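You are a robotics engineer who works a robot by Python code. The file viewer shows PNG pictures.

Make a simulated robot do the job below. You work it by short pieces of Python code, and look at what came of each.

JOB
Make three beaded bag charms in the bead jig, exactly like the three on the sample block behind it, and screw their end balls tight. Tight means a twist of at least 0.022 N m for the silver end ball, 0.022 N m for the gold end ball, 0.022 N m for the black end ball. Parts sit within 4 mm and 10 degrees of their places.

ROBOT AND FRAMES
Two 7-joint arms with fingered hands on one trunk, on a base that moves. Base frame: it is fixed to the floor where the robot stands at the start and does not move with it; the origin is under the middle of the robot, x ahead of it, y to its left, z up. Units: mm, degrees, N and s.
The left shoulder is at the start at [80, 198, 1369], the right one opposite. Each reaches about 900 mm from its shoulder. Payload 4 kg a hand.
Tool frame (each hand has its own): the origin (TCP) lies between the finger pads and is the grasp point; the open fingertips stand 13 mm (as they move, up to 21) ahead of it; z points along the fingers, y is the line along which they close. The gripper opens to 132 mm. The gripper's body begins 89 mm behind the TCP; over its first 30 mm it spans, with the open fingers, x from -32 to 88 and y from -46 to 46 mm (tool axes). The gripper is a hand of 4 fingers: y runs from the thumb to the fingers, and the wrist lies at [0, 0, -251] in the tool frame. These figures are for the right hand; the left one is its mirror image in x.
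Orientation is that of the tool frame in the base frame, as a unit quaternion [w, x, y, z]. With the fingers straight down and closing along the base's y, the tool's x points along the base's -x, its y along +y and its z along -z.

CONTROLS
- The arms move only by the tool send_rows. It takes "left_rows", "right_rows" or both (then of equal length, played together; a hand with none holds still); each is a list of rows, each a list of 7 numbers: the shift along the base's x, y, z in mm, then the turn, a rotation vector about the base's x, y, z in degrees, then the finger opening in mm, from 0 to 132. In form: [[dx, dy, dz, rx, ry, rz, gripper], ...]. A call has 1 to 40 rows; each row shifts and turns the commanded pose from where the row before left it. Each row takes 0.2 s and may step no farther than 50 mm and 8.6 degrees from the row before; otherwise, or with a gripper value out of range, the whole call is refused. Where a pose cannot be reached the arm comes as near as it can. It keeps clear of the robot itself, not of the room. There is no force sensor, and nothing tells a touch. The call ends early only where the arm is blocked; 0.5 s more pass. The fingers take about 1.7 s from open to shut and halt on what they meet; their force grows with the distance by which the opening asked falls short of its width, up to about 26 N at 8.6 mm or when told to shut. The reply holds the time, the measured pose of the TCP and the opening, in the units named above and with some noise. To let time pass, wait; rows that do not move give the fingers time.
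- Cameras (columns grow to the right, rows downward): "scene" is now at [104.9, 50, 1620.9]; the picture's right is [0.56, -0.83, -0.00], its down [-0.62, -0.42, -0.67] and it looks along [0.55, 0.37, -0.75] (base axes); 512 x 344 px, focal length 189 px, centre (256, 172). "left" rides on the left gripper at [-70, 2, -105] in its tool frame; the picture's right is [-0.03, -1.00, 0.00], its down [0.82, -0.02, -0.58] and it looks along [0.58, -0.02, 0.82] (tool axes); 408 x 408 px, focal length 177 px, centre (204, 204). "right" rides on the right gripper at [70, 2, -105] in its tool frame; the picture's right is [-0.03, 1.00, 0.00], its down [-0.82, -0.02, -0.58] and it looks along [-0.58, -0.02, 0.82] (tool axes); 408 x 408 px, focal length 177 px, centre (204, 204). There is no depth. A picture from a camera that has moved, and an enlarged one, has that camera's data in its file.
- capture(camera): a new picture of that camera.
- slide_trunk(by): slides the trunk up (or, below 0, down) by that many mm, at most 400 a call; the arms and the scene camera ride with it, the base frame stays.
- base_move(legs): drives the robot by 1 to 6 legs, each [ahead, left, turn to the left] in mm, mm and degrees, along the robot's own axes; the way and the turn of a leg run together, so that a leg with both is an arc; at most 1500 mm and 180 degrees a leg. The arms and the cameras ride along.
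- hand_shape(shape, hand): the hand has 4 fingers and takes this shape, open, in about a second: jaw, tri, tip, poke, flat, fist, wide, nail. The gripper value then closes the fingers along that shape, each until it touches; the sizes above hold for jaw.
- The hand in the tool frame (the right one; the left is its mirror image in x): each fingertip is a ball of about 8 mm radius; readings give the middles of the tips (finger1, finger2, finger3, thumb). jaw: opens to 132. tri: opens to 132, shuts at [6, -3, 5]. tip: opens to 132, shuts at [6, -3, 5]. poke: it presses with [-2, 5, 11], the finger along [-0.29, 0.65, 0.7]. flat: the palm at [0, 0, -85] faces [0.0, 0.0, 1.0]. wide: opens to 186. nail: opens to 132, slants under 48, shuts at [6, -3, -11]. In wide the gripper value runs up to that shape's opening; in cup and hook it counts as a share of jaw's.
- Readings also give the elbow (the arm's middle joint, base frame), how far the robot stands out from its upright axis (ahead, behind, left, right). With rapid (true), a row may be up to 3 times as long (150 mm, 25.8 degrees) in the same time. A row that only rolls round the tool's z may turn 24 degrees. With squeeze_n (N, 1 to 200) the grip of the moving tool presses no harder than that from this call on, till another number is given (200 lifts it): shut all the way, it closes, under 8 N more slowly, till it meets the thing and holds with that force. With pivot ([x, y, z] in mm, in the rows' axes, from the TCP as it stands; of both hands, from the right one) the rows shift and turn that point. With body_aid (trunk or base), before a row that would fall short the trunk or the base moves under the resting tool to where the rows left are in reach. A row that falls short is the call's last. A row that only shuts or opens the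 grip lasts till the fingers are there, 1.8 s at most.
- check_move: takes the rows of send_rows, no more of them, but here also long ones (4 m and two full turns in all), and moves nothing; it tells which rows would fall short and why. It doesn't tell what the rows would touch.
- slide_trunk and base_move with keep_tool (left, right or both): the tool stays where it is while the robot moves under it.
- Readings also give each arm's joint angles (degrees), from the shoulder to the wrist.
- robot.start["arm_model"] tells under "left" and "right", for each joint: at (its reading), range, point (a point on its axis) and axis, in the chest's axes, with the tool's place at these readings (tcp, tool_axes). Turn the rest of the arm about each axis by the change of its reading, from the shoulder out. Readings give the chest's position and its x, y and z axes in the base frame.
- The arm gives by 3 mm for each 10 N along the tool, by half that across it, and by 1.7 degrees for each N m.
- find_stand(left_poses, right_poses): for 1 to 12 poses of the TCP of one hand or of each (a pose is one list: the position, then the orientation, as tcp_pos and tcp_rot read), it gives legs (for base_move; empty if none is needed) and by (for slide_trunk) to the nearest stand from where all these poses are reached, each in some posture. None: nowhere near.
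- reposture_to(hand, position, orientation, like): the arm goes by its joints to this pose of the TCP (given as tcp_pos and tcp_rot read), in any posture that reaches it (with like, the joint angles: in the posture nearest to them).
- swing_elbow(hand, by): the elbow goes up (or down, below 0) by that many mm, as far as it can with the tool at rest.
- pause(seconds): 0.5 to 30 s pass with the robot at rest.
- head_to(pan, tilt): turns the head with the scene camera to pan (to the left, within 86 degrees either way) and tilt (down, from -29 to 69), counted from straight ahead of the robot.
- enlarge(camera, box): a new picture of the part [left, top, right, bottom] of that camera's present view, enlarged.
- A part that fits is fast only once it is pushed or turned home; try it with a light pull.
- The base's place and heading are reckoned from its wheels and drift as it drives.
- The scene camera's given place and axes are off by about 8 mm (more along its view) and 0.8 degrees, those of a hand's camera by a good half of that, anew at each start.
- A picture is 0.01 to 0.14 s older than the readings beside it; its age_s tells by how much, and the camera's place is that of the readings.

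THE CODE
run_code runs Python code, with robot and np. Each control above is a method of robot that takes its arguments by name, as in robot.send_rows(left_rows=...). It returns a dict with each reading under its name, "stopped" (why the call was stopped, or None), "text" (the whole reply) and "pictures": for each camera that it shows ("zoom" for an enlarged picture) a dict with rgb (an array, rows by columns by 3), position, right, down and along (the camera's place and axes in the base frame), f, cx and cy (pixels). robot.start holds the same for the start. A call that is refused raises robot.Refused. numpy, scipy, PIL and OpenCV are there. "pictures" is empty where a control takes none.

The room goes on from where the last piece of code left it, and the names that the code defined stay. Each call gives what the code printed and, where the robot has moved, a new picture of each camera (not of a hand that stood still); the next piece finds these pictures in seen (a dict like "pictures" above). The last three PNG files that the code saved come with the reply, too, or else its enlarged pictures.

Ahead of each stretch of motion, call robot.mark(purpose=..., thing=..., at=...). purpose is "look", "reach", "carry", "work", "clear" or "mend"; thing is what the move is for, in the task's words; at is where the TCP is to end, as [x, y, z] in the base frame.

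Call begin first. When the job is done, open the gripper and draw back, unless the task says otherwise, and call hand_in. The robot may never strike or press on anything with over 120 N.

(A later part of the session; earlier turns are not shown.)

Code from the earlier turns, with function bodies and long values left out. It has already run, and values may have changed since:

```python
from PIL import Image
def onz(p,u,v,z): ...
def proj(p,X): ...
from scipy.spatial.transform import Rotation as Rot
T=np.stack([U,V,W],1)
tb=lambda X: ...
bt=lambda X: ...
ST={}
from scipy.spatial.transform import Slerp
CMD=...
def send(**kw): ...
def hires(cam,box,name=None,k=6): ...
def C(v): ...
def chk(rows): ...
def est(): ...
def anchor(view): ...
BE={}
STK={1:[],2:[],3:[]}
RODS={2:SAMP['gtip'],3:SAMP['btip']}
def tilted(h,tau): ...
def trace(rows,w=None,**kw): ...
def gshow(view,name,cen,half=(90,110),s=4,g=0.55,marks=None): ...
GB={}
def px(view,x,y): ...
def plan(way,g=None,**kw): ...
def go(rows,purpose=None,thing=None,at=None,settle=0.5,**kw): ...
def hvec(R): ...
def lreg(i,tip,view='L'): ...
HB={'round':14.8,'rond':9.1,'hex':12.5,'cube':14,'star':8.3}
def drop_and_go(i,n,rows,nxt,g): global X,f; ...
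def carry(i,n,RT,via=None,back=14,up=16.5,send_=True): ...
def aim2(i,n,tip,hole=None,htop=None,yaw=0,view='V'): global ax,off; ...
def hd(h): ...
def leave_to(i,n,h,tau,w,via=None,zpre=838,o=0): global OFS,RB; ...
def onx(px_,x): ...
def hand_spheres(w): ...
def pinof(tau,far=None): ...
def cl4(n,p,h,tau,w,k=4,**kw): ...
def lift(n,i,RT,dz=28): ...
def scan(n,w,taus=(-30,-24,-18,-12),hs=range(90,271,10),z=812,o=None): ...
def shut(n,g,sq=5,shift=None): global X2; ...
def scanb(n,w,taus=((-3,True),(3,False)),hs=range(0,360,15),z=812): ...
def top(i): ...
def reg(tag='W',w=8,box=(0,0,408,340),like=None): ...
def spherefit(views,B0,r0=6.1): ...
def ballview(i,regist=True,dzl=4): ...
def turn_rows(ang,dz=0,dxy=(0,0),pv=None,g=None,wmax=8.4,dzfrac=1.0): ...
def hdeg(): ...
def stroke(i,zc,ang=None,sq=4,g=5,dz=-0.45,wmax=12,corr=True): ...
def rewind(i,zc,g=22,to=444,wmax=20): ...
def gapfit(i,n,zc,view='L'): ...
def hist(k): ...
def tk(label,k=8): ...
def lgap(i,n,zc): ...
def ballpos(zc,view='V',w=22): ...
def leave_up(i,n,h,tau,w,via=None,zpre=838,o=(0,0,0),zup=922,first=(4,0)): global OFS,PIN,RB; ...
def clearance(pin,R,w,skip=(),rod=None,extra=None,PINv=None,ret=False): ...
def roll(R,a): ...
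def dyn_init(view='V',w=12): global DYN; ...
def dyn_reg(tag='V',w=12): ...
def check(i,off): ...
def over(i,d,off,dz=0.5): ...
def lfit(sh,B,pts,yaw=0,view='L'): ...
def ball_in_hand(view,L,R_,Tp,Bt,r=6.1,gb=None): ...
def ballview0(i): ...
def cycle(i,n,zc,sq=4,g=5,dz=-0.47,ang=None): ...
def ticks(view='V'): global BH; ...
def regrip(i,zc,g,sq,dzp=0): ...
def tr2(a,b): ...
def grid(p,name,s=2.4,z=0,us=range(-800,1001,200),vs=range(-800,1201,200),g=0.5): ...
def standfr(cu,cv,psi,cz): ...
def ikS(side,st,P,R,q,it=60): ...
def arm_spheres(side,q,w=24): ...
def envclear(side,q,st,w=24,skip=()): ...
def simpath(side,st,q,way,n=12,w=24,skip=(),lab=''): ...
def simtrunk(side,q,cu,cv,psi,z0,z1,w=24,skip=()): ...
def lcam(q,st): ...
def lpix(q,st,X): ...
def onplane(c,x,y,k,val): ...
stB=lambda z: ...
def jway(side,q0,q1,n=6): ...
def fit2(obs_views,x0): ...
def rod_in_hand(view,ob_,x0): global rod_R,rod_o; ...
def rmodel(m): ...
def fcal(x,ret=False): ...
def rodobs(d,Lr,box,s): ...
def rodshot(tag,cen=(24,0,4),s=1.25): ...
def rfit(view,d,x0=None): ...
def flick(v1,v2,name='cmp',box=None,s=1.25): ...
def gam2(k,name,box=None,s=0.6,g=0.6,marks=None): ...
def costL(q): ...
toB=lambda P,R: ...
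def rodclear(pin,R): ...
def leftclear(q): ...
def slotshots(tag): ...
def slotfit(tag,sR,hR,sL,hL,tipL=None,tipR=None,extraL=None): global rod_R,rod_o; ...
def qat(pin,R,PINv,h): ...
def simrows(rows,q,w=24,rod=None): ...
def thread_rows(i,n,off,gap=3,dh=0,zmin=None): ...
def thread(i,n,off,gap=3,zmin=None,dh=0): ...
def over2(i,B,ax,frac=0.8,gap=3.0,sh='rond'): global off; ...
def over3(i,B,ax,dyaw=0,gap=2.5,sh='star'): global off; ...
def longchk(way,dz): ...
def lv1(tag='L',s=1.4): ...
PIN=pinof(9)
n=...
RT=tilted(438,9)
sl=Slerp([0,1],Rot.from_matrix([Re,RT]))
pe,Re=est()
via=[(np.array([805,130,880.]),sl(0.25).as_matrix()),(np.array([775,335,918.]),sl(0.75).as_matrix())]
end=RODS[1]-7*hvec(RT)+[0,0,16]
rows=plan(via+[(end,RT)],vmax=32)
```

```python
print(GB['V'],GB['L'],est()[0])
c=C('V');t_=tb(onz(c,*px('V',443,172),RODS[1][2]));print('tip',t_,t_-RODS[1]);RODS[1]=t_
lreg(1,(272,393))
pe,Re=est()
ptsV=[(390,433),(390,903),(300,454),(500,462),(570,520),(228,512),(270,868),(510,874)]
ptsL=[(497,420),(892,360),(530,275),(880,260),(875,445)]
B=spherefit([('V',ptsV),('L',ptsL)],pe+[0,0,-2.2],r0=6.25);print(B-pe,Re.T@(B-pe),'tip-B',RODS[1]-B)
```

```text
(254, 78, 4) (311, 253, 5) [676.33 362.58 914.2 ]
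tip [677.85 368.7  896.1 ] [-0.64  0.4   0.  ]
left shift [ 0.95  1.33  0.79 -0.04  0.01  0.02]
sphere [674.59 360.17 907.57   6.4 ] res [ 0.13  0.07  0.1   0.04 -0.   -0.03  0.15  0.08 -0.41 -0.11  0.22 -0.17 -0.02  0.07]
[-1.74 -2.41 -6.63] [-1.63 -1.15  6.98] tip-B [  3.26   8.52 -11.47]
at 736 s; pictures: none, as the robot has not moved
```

```python
def setpin(p):
    pe,Re=est();CMD['right'][0]=CMD['right'][0]+T@(np.array(p,float)-pe)
for z in (912,911,910,909):
    setpin([677.0,362.0,z]);anchor('V');c=C('V')
    t_=tb(onz(c,*px('V',443,172),896.1));RODS[1]=t_
    lreg(1,(272,393));pe,Re=est()
    B=spherefit([('V',ptsV),('L',ptsL)],pe+[0,0,-2.2],r0=6.25);print(z,'tip',t_,'in hand',Re.T@(B-pe),'tip-B',RODS[1]-B)
```

```text
left shift [ 0.62  0.59  0.28 -0.02  0.01  0.01]
sphere [675.78 361.12 907.64   6.29] res [ 0.09  0.02  0.07  0.01 -0.03 -0.07  0.1   0.03 -0.31 -0.06  0.25 -0.16  0.07  0.02]
912 tip [678.91 369.29 896.1 ] in hand [-0.41 -0.98  4.49] tip-B [  3.13   8.16 -11.54]
left shift [ 0.49  0.46  0.22 -0.01  0.01  0.01]
sphere [676.01 361.81 907.65   6.24] res [ 0.08 -0.01  0.05 -0.   -0.05 -0.08  0.07  0.   -0.26 -0.03  0.26 -0.16  0.11 -0.  ]
911 tip [679.08 369.82 896.1 ] in hand [ 0.14 -0.91  3.37] tip-B [  3.07   8.01 -11.55]
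left shift [ 0.35  0.34  0.16 -0.01  0.01  0.01]
sphere [676.24 362.49 907.66   6.19] res [ 0.07 -0.03  0.04 -0.02 -0.06 -0.09  0.05 -0.02 -0.22 -0.01  0.28 -0.15  0.15 -0.03]
910 tip [679.26 370.35 896.1 ] in hand [ 0.69 -0.84  2.26] tip-B [  3.02   7.86 -11.56]
left shift [ 0.22  0.22  0.11 -0.01  0.    0.01]
sphere [676.47 363.18 907.67   6.14] res [ 0.05 -0.05  0.03 -0.03 -0.07 -0.11  0.03 -0.04 -0.18  0.01  0.29 -0.15  0.19 -0.05]
909 tip [679.43 370.88 896.1 ] in hand [ 1.23 -0.77  1.15] tip-B [  2.97   7.7  -11.57]
at 736 s; pictures: none, as the robot has not moved
```

```python
setpin([677.0,362.0,910.3]);anchor('V');c=C('V')
RODS[1]=tb(onz(c,*px('V',443,172),896.1));lreg(1,(272,393));pe,Re=est()
B=spherefit([('V',ptsV),('L',ptsL)],pe+[0,0,-2.2],r0=6.25);off=B-pe;print(RODS[1],off,Re.T@off)
tgt=RODS[1]+[0,0,7.8]
rows=plan([(tgt-off,Re)],n=3);print(min(trace(rows,w=8,rod=1)));go(rows);ballview(1)
```

```text
left shift [ 0.39  0.38  0.18 -0.01  0.01  0.01]
sphere [676.17 362.29 907.66   6.21] res [ 0.07 -0.02  0.04 -0.01 -0.06 -0.09  0.06 -0.01 -0.24 -0.02  0.27 -0.16  0.14 -0.02]
[679.21 370.19 896.1 ] [-0.83  0.29 -2.64] [ 0.52 -0.86  2.59]
(10, 'rod2')
t 737.0 rows 3 read [681.95 371.16 909.96] est [680.04 369.9  906.54] open 5.6 q [-36.3, -13.6, 57.5, 51.3, 130.1, 130.7, -154.0]
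pnp W [-0.18  1.72  0.37 -0.03 -0.01  0.02] rms 0.17 max 0.2
used ['pinkH'] pinch [680.33 369.26 910.14]
at 737 s; pictures: scene, right, v.png, l.png
```

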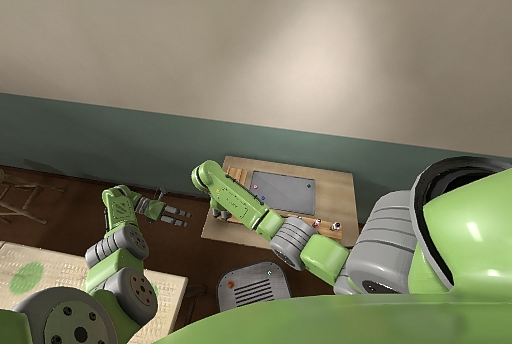

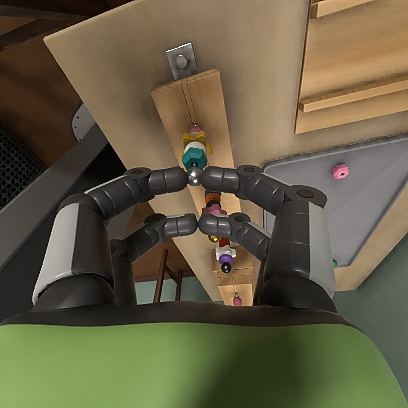

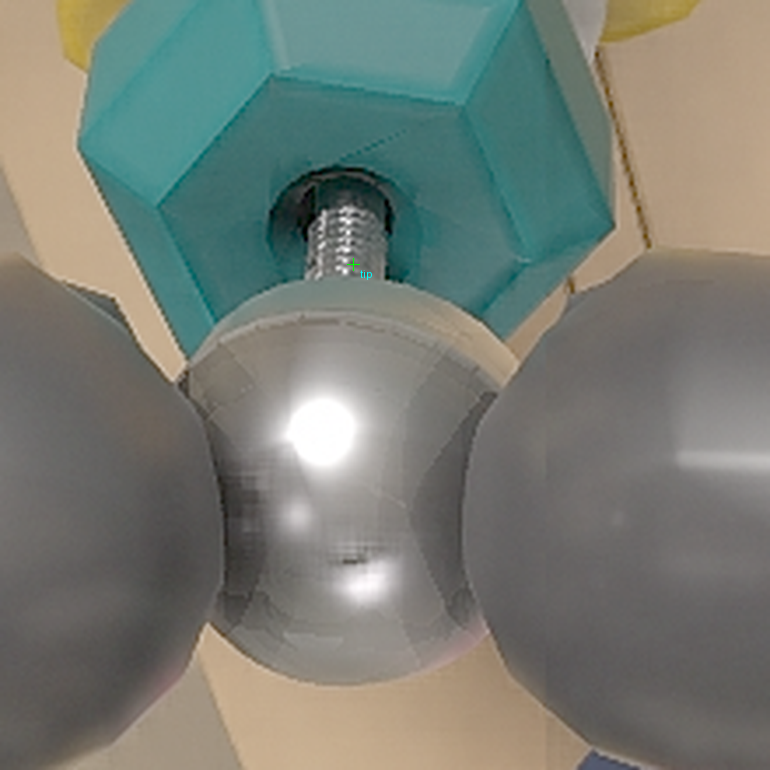

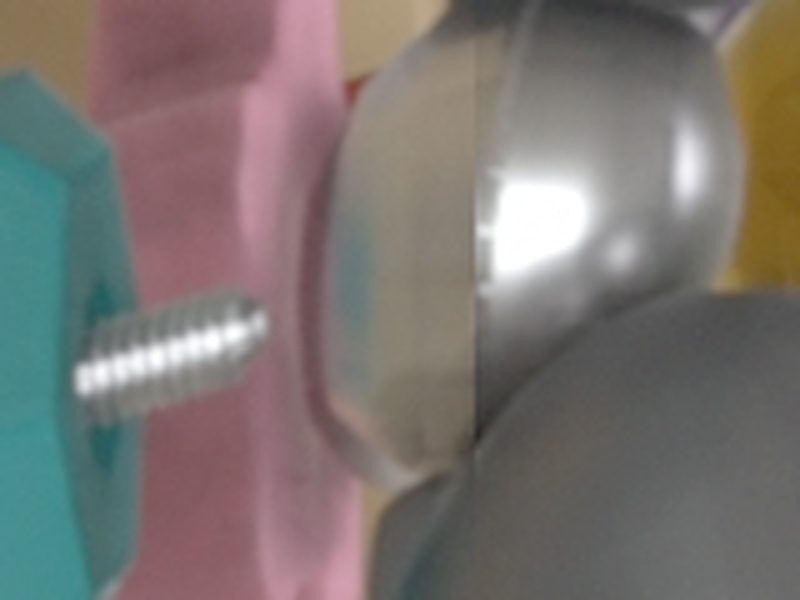

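```python
print(GB['V'],GB['L'])
setpin([677.0,362.0,910.3]);anchor('V');c=C('V');g0=(254,78,4)
P_=[tb(onz(c,g0[0]+x/4,g0[1]+y/4,889.8)) for x,y in((222,48),(655,117))];tip0=tb(onz(c,g0[0]+443/4,g0[1]+172/4,896.1))
setpin([680.04,369.9,906.54]);anchor('V');c=C('V')
Q_=[tb(onz(c,*px('V',x,y),889.8)) for x,y in((160,205),(520,262))]
print(P_,Q_,np.array(Q_)-np.array(P_),tip0,px('V',0,0),GB['V'])
pe,Re=est()
ptsV=[(341,275),(341,685),(250,296),(440,298),(505,355),(200,345),(240,657),(450,655)]
ptsL=[(328,290),(743,165),(358,95),(728,262),(715,45)]
lreg(1,(268,320))
B=spherefit([('V',ptsV),('L',ptsL)],pe+off,r0=6.25);print(Re.T@(B-pe),'tip-B',RODS[1]-B)
```

```text
(252, 108, 3.5) (313, 267, 5)
[array([673.  , 372.06, 889.8 ]), array([684.51, 367.15, 889.8 ])] [array([672.72, 372.88, 889.8 ]), array([683.84, 368.01, 889.8 ])] [[-0.29  0.82  0.  ]
 [-0.67  0.87  0.  ]] [679.21 370.2  896.1 ] [252. 108.] (252, 108, 3.5)
left shift [ 0.3   0.4   0.23 -0.01  0.    0.01]
sphere [679.37 370.47 904.27   6.27] res [-0.08 -0.06  0.11 -0.19 -0.33 -0.05  0.15 -0.28 -0.21  0.06  0.73 -0.    0.16  0.01]
[ 0.77 -0.77  2.18] tip-B [-0.16 -0.28 -8.17]
at 737 s; pictures: none, as the robot has not moved
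```

```python
RODS[1]=np.array([678.73,371.05,896.1]);lreg(1,(268,320))
ptsL=[(328,290),(743,165),(358,95),(715,45)]
B=spherefit([('V',ptsV),('L',ptsL)],pe+off,r0=6.25);print(Re.T@(B-pe),'tip-B',RODS[1]-B)
gshow('V','v',proj(C('V'),bt(B+[0,0,-3])),half=(90,110),s=4,marks={'tip':proj(C('V'),bt(RODS[1])),'b':proj(C('V'),bt(RODS[1]-[0,0,6.3])),'B':proj(C('V'),bt(B))})
```

```text
left shift [ 0.24  0.74  0.54 -0.02  0.    0.01]
sphere [679.22 370.33 904.04   6.25] res [-0.04 -0.04  0.1  -0.11 -0.22 -0.09  0.13 -0.19 -0.2   0.09  0.53  0.04  0.  ]
[ 0.64 -0.89  2.43] tip-B [-0.49  0.72 -7.94]
at 737 s; pictures: v.png
```

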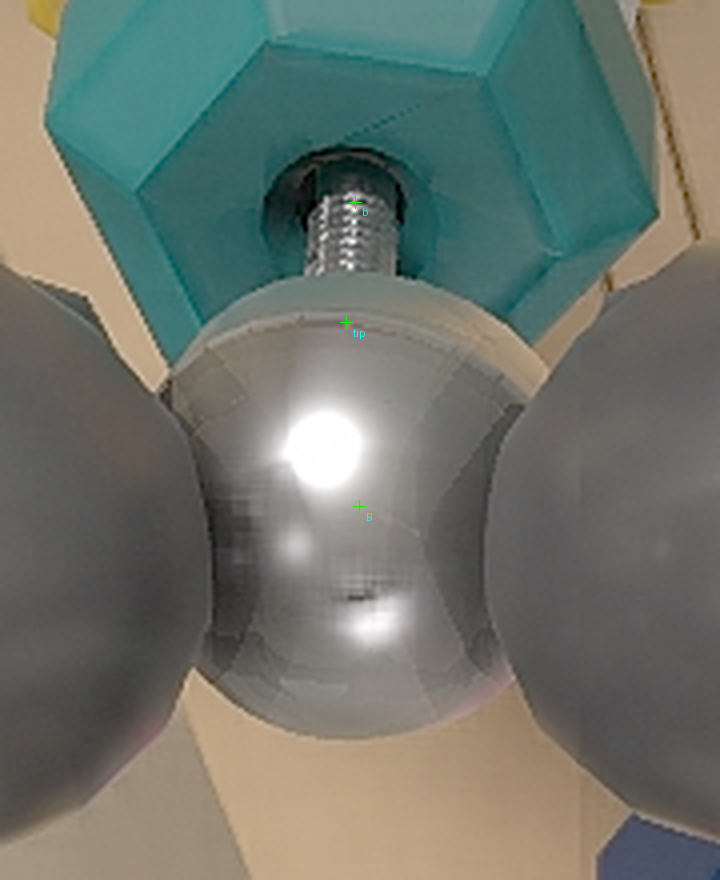

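```python
def bview(i=1):
    keep=[CMD['right'][0].copy(),CMD['right'][1].copy()]
    ballview(i);CMD['right'][0],CMD['right'][1]=keep;anchor('V')
off=B-pe;g=CMD['right'][2]
rows=[[*map(float,T@np.array(d)),0,0,0,g] for d in([-0.45,0.6,-0.8],[0,0,-1.3],[0,0,-1.3],[0,0,-1.15])]
go(rows);bview();print(est()[0]+off)
```

```text
t 738.7 rows 4 read [681.74 372.98 905.56] est [679.59 370.5  901.99] open 5.9 q [-36.4, -13.0, 56.4, 51.2, 130.8, 129.8, -153.3]
pnp W [-0.41  1.02  0.48 -0.02 -0.02  0.01] rms 0.14 max 0.2
used ['pinkH'] pinch [680.97 370.25 905.38]
[678.77 370.93 899.49]
at 739 s; pictures: scene, right, v.png, l.png
```

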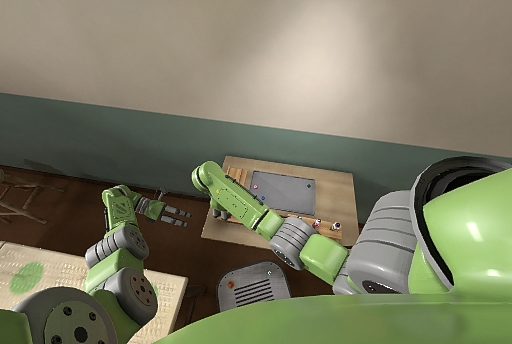

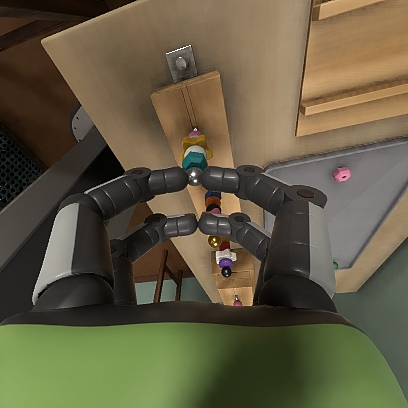

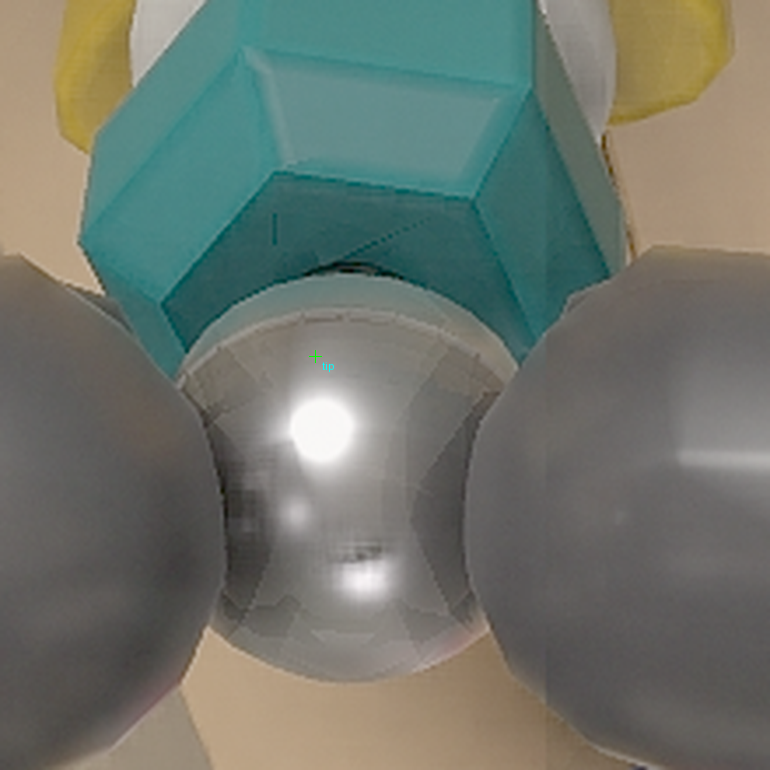

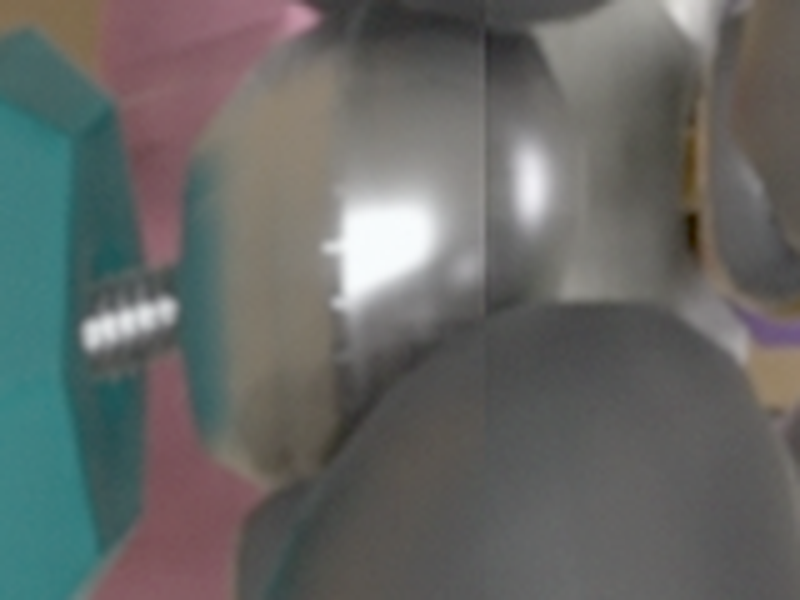

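```python
pe,Re=est();PV=PIN+Re.T@off;print(PV,hdeg(),gapfit(1,'teal2',899.5)[0])
rows=turn_rows(-322,dz=-1.75,wmax=12);print(len(rows));print(trace(rows,w=8,rod=1)[::2])
t=robot.check_move(right_rows=rows)['text'];print(t)
rows=turn_rows(-160,dz=-1.3);print(len(rows),chk(rows))
```

```text
[18.64 -0.89 -8.57] 77.60770184315167 898.3927525415749
29
[(16, 'rod2'), (13, 'rod2'), (9, 'rod2'), (8, 'rod2'), (11, 'rod2'), (16, 'rod2'), (18, 'rod2'), (16, 'rod2'), (17, 'rod2'), (20, 'rod2'), (26, 'rod2'), (34, 'rod2'), (41, 'rod2'), (47, 'rod2'), (48, 'rod2'), (48, 'rod2'), (47, 'rod2'), (41, 'rod2'), (34, 'rod2'), (27, 'rod2'), (22, 'rod2'), (18, 'rod2'), (17, 'rod2'), (19, 'rod2'), (18, 'rod2'), (12, 'rod2'), (9, 'rod2'), (9, 'rod2'), (12, 'rod2')]
every row is in reach
right fingertips at the last pose, as now bent (base frame): [[493.0, 615.0, 903.0], [518.0, 589.0, 911.0], [507.0, 577.0, 911.0], [477.0, 597.0, 903.0]]
21 True
at 739 s; pictures: scene
```

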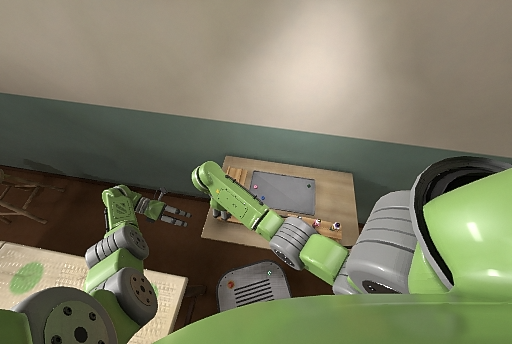

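```python
go(rows,'work','silver end ball',CMD['right'][0]);bview();print(est()[0]+est()[1]@(PV-PIN),gapfit(1,'teal2',897.6)[0])
```

```text
t 743.8 rows 21 read [680.65 374.21 904.68] est [677.85 371.06 900.69] open 5.9 q [-34.2, -8.7, 31.3, 80.6, 145.4, 118.6, 12.5]
used [] pinch [679.67 373.15 904.2 ]
[678.77 370.93 898.19] 897.690092892621
at 744 s; pictures: scene, right, v.png, l.png
```

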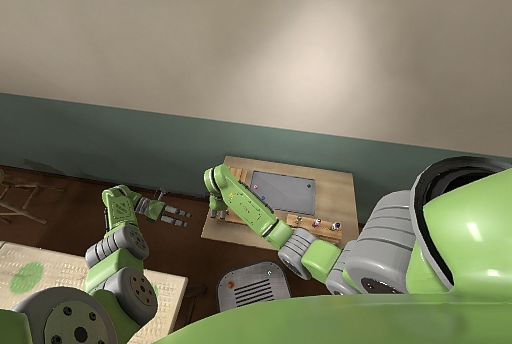

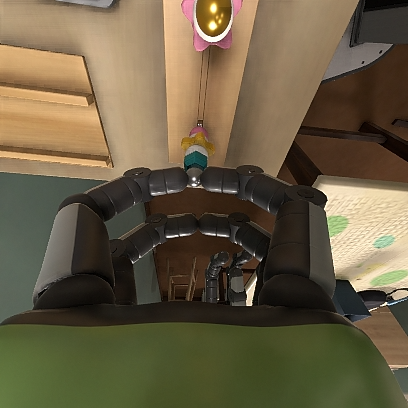

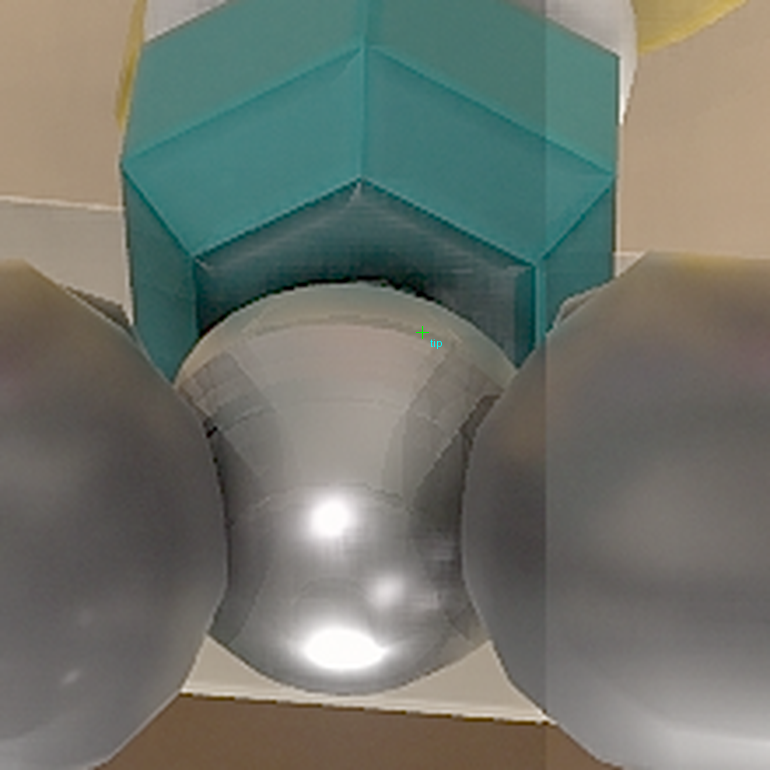

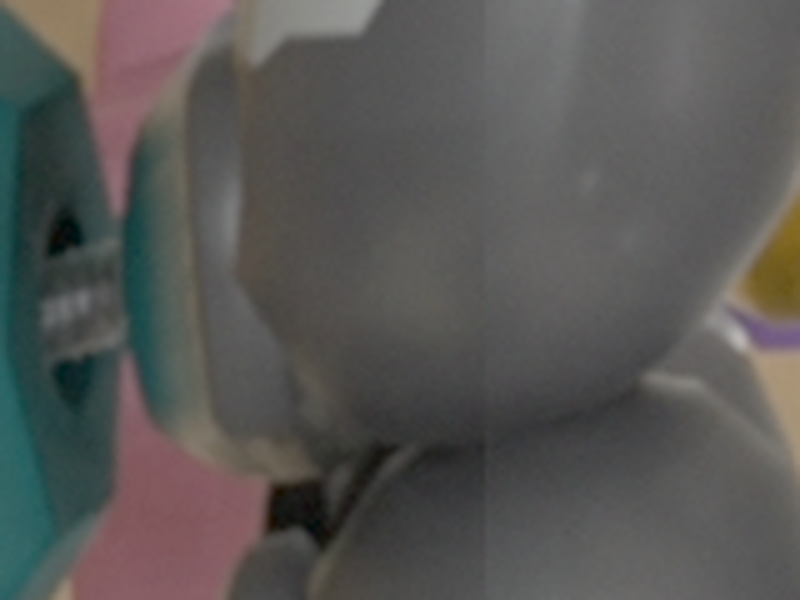

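```python
print(GB['L']);lv1()
print(gapfit(1,'teal2',897.6)[1]['p'])
```

```text
(311, 271, 5)
[680.82 371.16 883.18]
at 744 s; pictures: l.png
```

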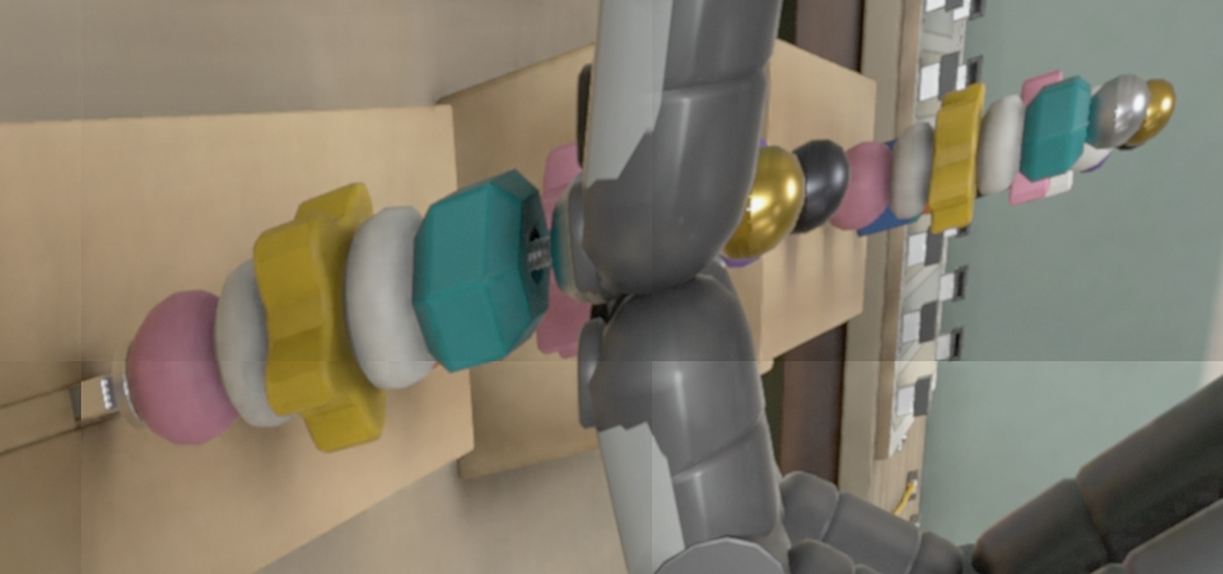

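```python
hires('right',[136,0,272,204],'W');anchor('W');c=C('W')
pe,Re=est();z=836;mk={}
for k in STK[1]:
    h_=HB[BE[k]['sh']];mk[k]=proj(c,bt(np.r_[RODS[1][:2],z+h_/2]));z+=h_
mk['base']=proj(c,bt(np.r_[RODS[1][:2],827.55]));mk['gold']=proj(c,bt(np.r_[RODS[2][:2],902.8]));mk['b2']=proj(c,bt(np.r_[RODS[2][:2],827.55]))
mk['B']=proj(c,bt(pe+Re@(PV-PIN)))
print(c['rgb'].shape,mk)
gshow('W','v',(380,600),half=(300,600),s=1,marks=mk)
gshow('W','g',(380,930),half=(170,230),s=2.4,marks=mk)
```

```text
(1224, 816, 3) {'pinkR': array([367.65, 839.06]), 'white2': array([365.13, 877.47]), 'ystar': array([363.11, 908.42]), 'white1': array([360.89, 942.29]), 'teal2': array([357.83, 989.05]), 'base': array([370.58, 794.27]), 'gold': array([444.02,  55.49]), 'b2': array([428.02, 118.73]), 'B': array([ 352.76, 1061.63])}
at 744 s; pictures: v.png, g.png
```

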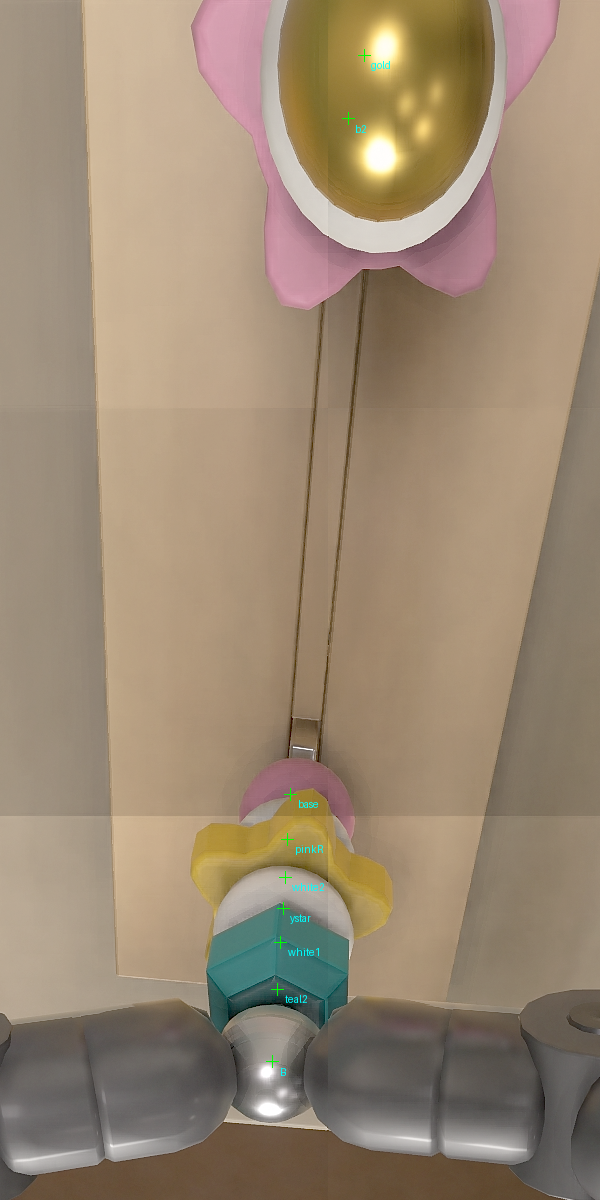

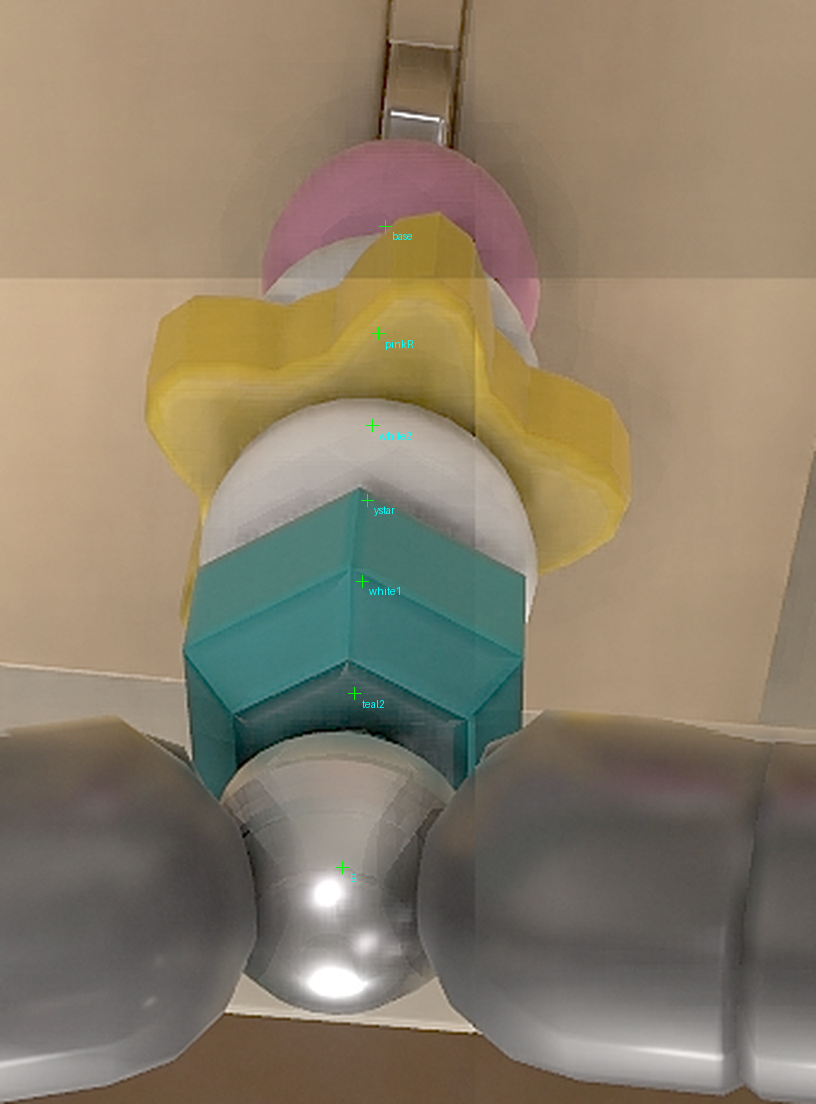

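```python
pe,Re=est();setpin(pe+[0,0,2.2]);PV=np.array([17.1,-1.15,-6.3]);pe,Re=est();cen=pe+Re@(PV-PIN);print('ball now',cen)
dxy=np.array([-0.7,-3.9]);RODS[1][:2]=cen[:2]+dxy;print(RODS[1])
rows=turn_rows(-(hdeg()-116),dz=-0.3,dxy=dxy,dzfrac=0.15);print(min(trace(rows,w=8,rod=1)))
go(rows);bview();print(est()[0]+est()[1]@(PV-PIN),gapfit(1,'teal2',897.6)[0])
```

```text
ball now [678.78 372.83 898.4 ]
[678.08 368.93 896.1 ]
(9, 'rod2')
t 748.9 rows 21 read [680.99 372.22 903.81] est [678.41 370.91 902.59] open 5.9 q [-38.1, 1.1, 20.0, 82.8, 118.7, 139.9, 161.0]
pnp W [ 0.05 -0.36  0.16  0.02  0.   -0.  ] rms 0.11 max 0.2
used ['green'] pinch [678.74 372.08 903.46]
[678.08 368.93 898.1 ] 897.6100643863382
at 749 s; pictures: scene, right, v.png, l.png
```

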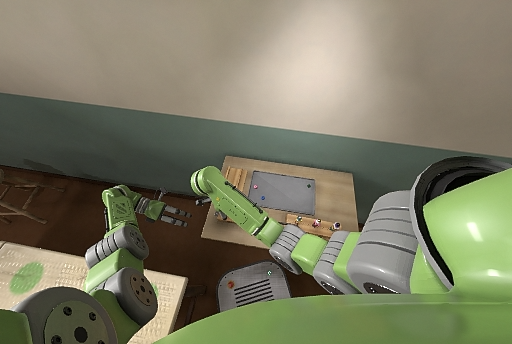

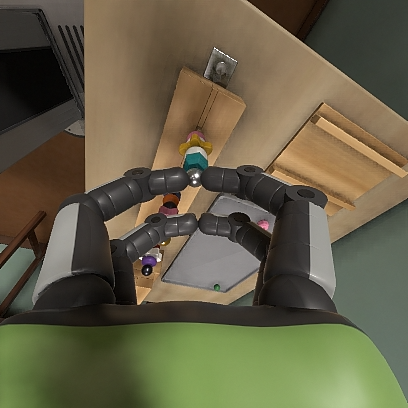

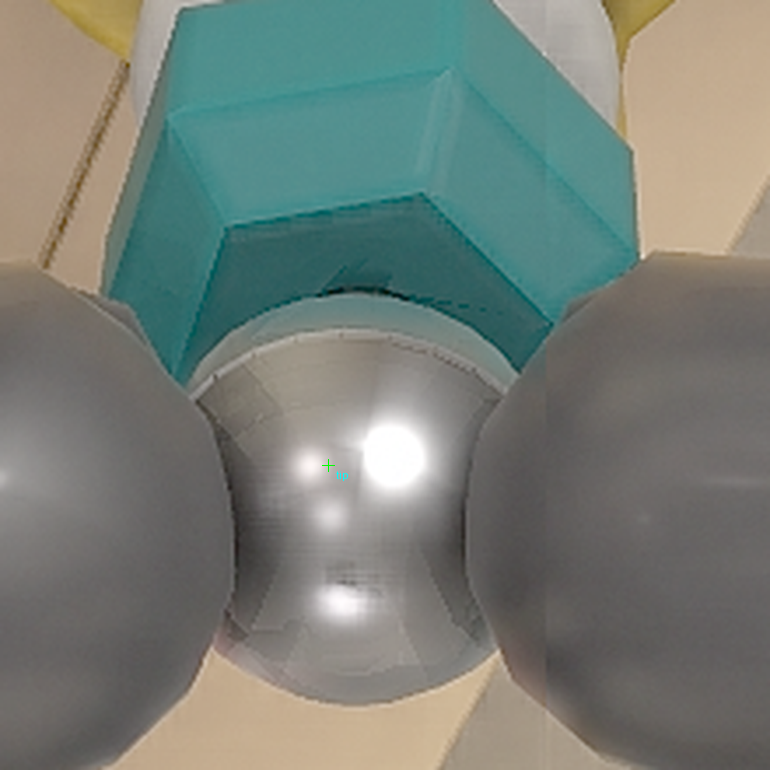

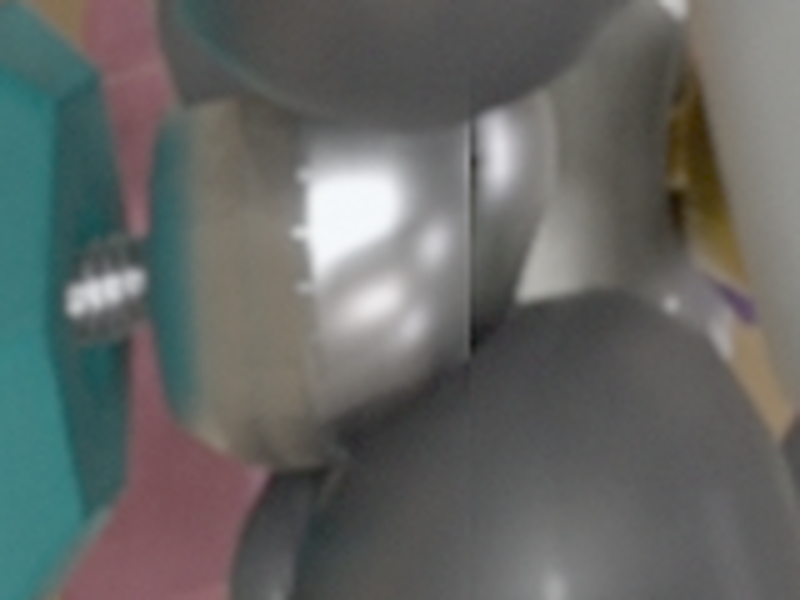

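```python
PV=np.array([17.5,-1.0,-7.5])
def rewind2(zc,g=20,to=440,wmax=20,dry=False):
    pe,Re=est();cen=pe+Re@(PV-PIN);d=np.r_[RODS[1][:2],zc]-cen
    rows=turn_rows(to-hdeg(),dz=d[2],dxy=d[:2],wmax=wmax,dzfrac=0.3,g=g);tr=trace(rows,rod=1);print('d',d,'min clearance',min(tr))
    if dry: return rows
    assert min(tr)[0]>=0
    send(right_rows=[[0,0,0,0,0,0,g]]);go(rows,rapid=True);bview()
rows=rewind2(899.0,dry=True);print(trace(rows,rod=1));print(chk(rows))
```

```text
d [ 0.12 -0.59 -0.22] min clearance (3, 'rod2')
[(11, 'rod2'), (9, 'rod2'), (6, 'rod2'), (6, 'rod2'), (9, 'rod2'), (14, 'rod2'), (15, 'rod2'), (13, 'rod2'), (13, 'rod2'), (15, 'rod2'), (19, 'rod2'), (25, 'rod2'), (30, 'rod2'), (37, 'rod2'), (43, 'rod2'), (46, 'rod2'), (48, 'rod2'), (48, 'rod2'), (44, 'rod2'), (41, 'rod2'), (34, 'rod2'), (27, 'rod2'), (21, 'rod2'), (16, 'rod2'), (12, 'rod2'), (11, 'rod2'), (12, 'rod2'), (15, 'rod2'), (10, 'rod2'), (5, 'rod2'), (3, 'rod2'), (6, 'rod2'), (10, 'rod2'), (14, 'rod2'), (15, 'rod2'), (17, 'rod2')]
True
at 749 s; pictures: scene
```

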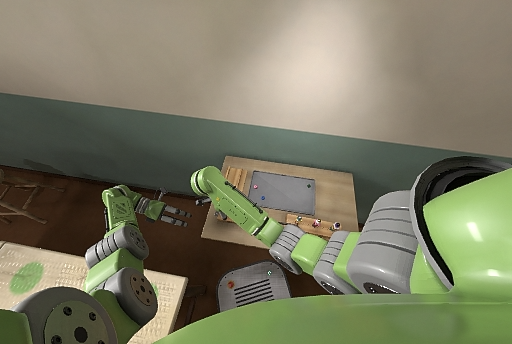

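```python
rewind2(899.0);B=ballpos(899.0,w=20);print(gapfit(1,'teal2',897.6)[0],GB['L'])
```

```text
d [ 0.12 -0.59 -0.22] min clearance (3, 'rod2')
t 754.8 rows 18 read [680.95 371.38 904.  ] est [679.26 369.79 902.37] open 19.5 q [-36.6, -12.5, 54.1, 52.8, 130.4, 129.4, -155.3]
pnp W [-0.8   0.35  0.64 -0.01 -0.03  0.  ] rms 0.12 max 0.2
used ['pinkH'] pinch [679.89 369.17 904.19]
ball [677.9  369.88 899.  ] in hand [ 0.39 -1.35  3.36] inl 0.90 scale 1.014
898.110210208733 (315, 275, 5)
at 755 s; pictures: scene, right, v.png, l.png
```

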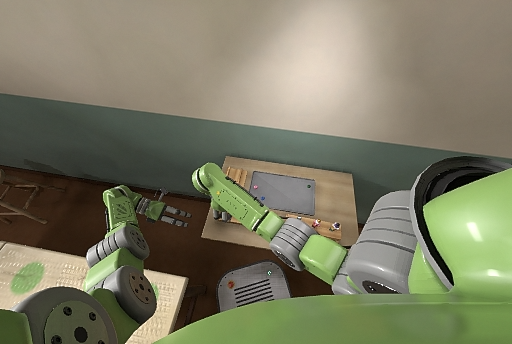

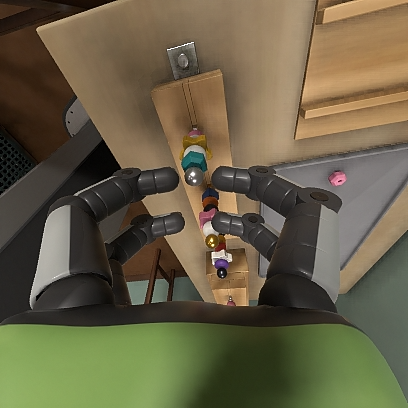

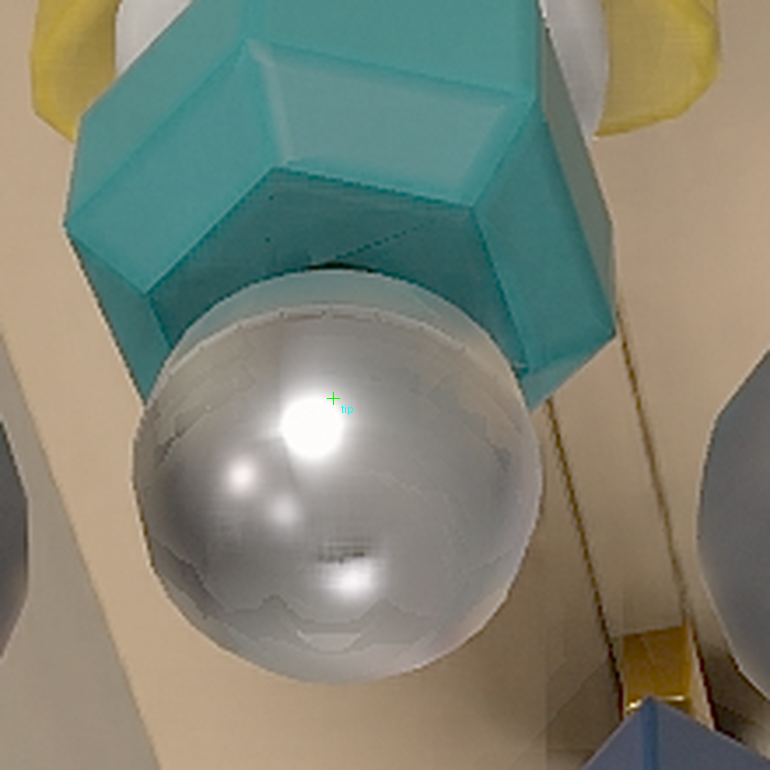

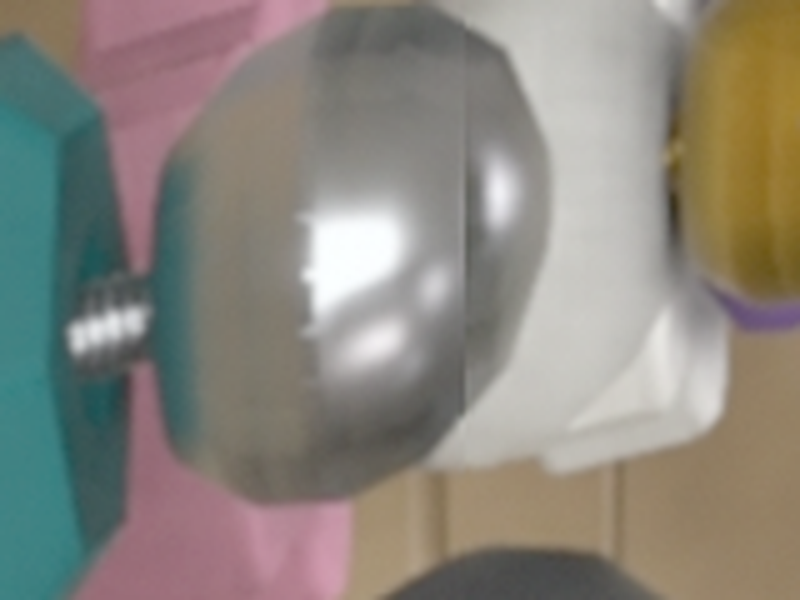

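```python
def lg():
    """ball's lower edge and the bead's hole in the left picture"""
    return gapfit(1,'teal2',897.6)[0]
def stroke(zc,sq=4,g=5,dz=-0.42,to=116,bias=0.7):
    B=ballpos(zc,w=20);pe,Re=est();B=B-bias*hvec(Re);RODS[1][:2]=0.5*(RODS[1][:2]+B[:2])
    d=B-(pe+Re@(PV-PIN));rows=[[0,0,0,0,0,0,g]]
    if np.linalg.norm(d)>0.9: rows=[[*map(float,T@d),0,0,0,20]]+rows
    r=send(right_rows=rows,squeeze_n=sq);print('corr',d,'grip',r['right_opening'],'rod',RODS[1])
    pe,Re=est();dd=np.r_[RODS[1][:2],0]-(pe+Re@(PV-PIN));h=hdeg();h+=360 if h<109 else 0
    rows=turn_rows(-(h-to),dz=dz,dxy=dd[:2],wmax=12,dzfrac=0.8);assert min(trace(rows,w=8,rod=1))[0]>2
    go(rows,rapid=True);bview();print('gapfit',lg(),GB['L'])
PV=np.array([17.7,-1.1,-7.6]);stroke(899.0)
```

```text
ball [677.9  369.88 899.  ] in hand [ 0.39 -1.35  3.36] inl 0.90 scale 1.014
corr [-0.24  0.03 -0.07] grip 7.2 rod [677.93 369.06 896.1 ]
t 762.6 rows 29 read [679.97 372.25 904.63] est [678.56 370.3  901.95] open 5.4 q [-38.0, 1.6, 18.8, 83.1, 119.1, 139.5, 161.7]
pnp W [-1.31 -0.65  0.37  0.04 -0.06  0.02] rms 0.37 max 0.5
used ['green'] pinch [678.82 371.05 904.79]
gapfit 897.2837491179573 (315, 277, 5)
at 763 s; pictures: scene, right, v.png, l.png
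```

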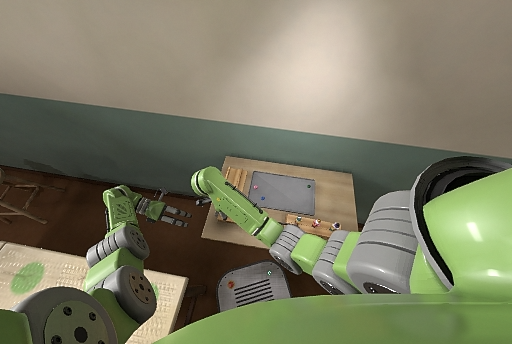

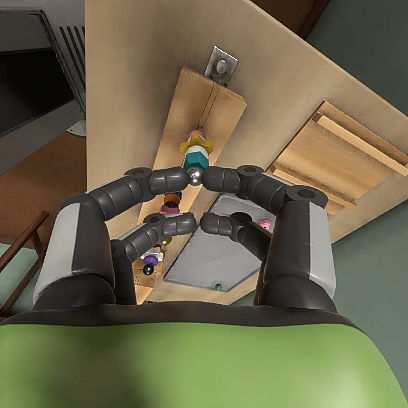

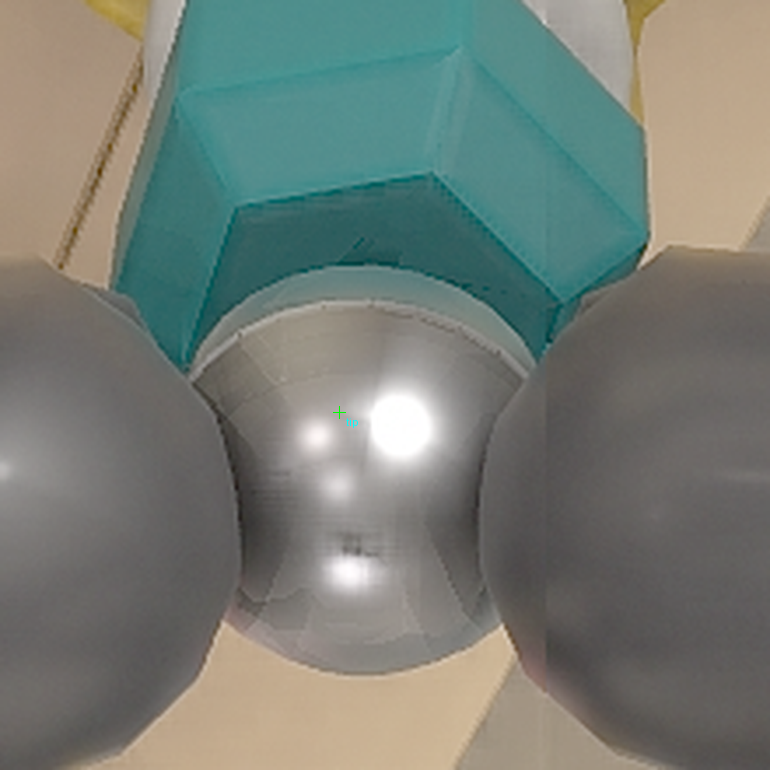

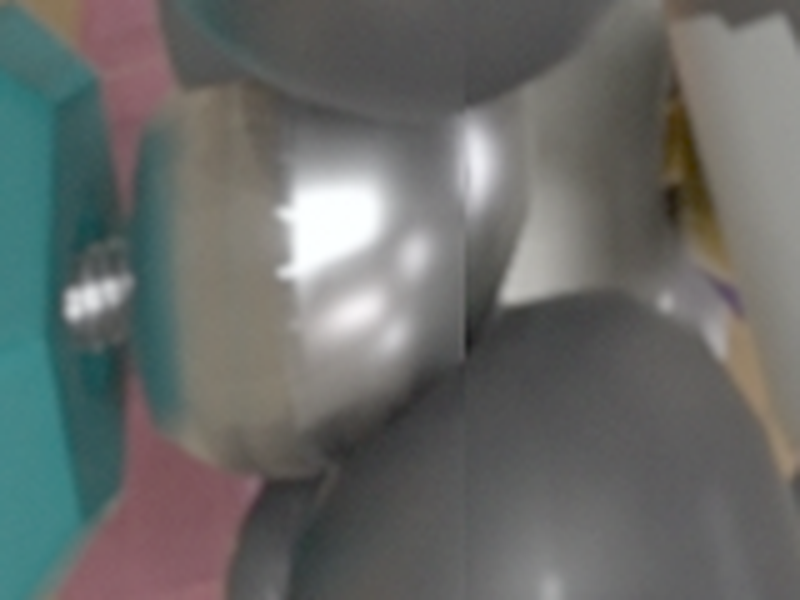

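```python
rewind2(898.55);print('gapfit',lg(),GB['L']);Image.open('l.png').save('a.png');stroke(898.55)
```

```text
d [-0.  -0.  -0.1] min clearance (3, 'rod2')
t 768.3 rows 18 read [679.81 371.91 904.44] est [679.17 369.69 901.86] open 19.1 q [-36.6, -12.1, 52.5, 54.7, 130.3, 129.9, -155.6]
pnp W [-0.7   1.42  0.69 -0.03 -0.03  0.02] rms 0.18 max 0.2
used ['pinkH'] pinch [679.42 369.35 903.72]
gapfit 897.5972378045573 (315, 277, 5)
ball [678.47 369.79 898.55] in hand [ 0.5  -0.7   3.27] inl 0.90 scale 1.003
corr [0.42 0.04 0.  ] grip 7.7 rod [678.14 369.08 896.1 ]
t 776.3 rows 29 read [680.18 371.35 903.32] est [678.77 370.32 901.44] open 5.7 q [-37.9, 1.2, 19.5, 82.5, 119.4, 139.1, 162.0]
pnp W [-0.16  0.15 -0.06 -0.01 -0.01  0.  ] rms 0.07 max 0.1
used ['green'] pinch [678.95 371.69 904.6 ]
gapfit 897.2285736859487 (314, 275, 5)
at 776 s; pictures: scene, a.png, v.png, l.png
```

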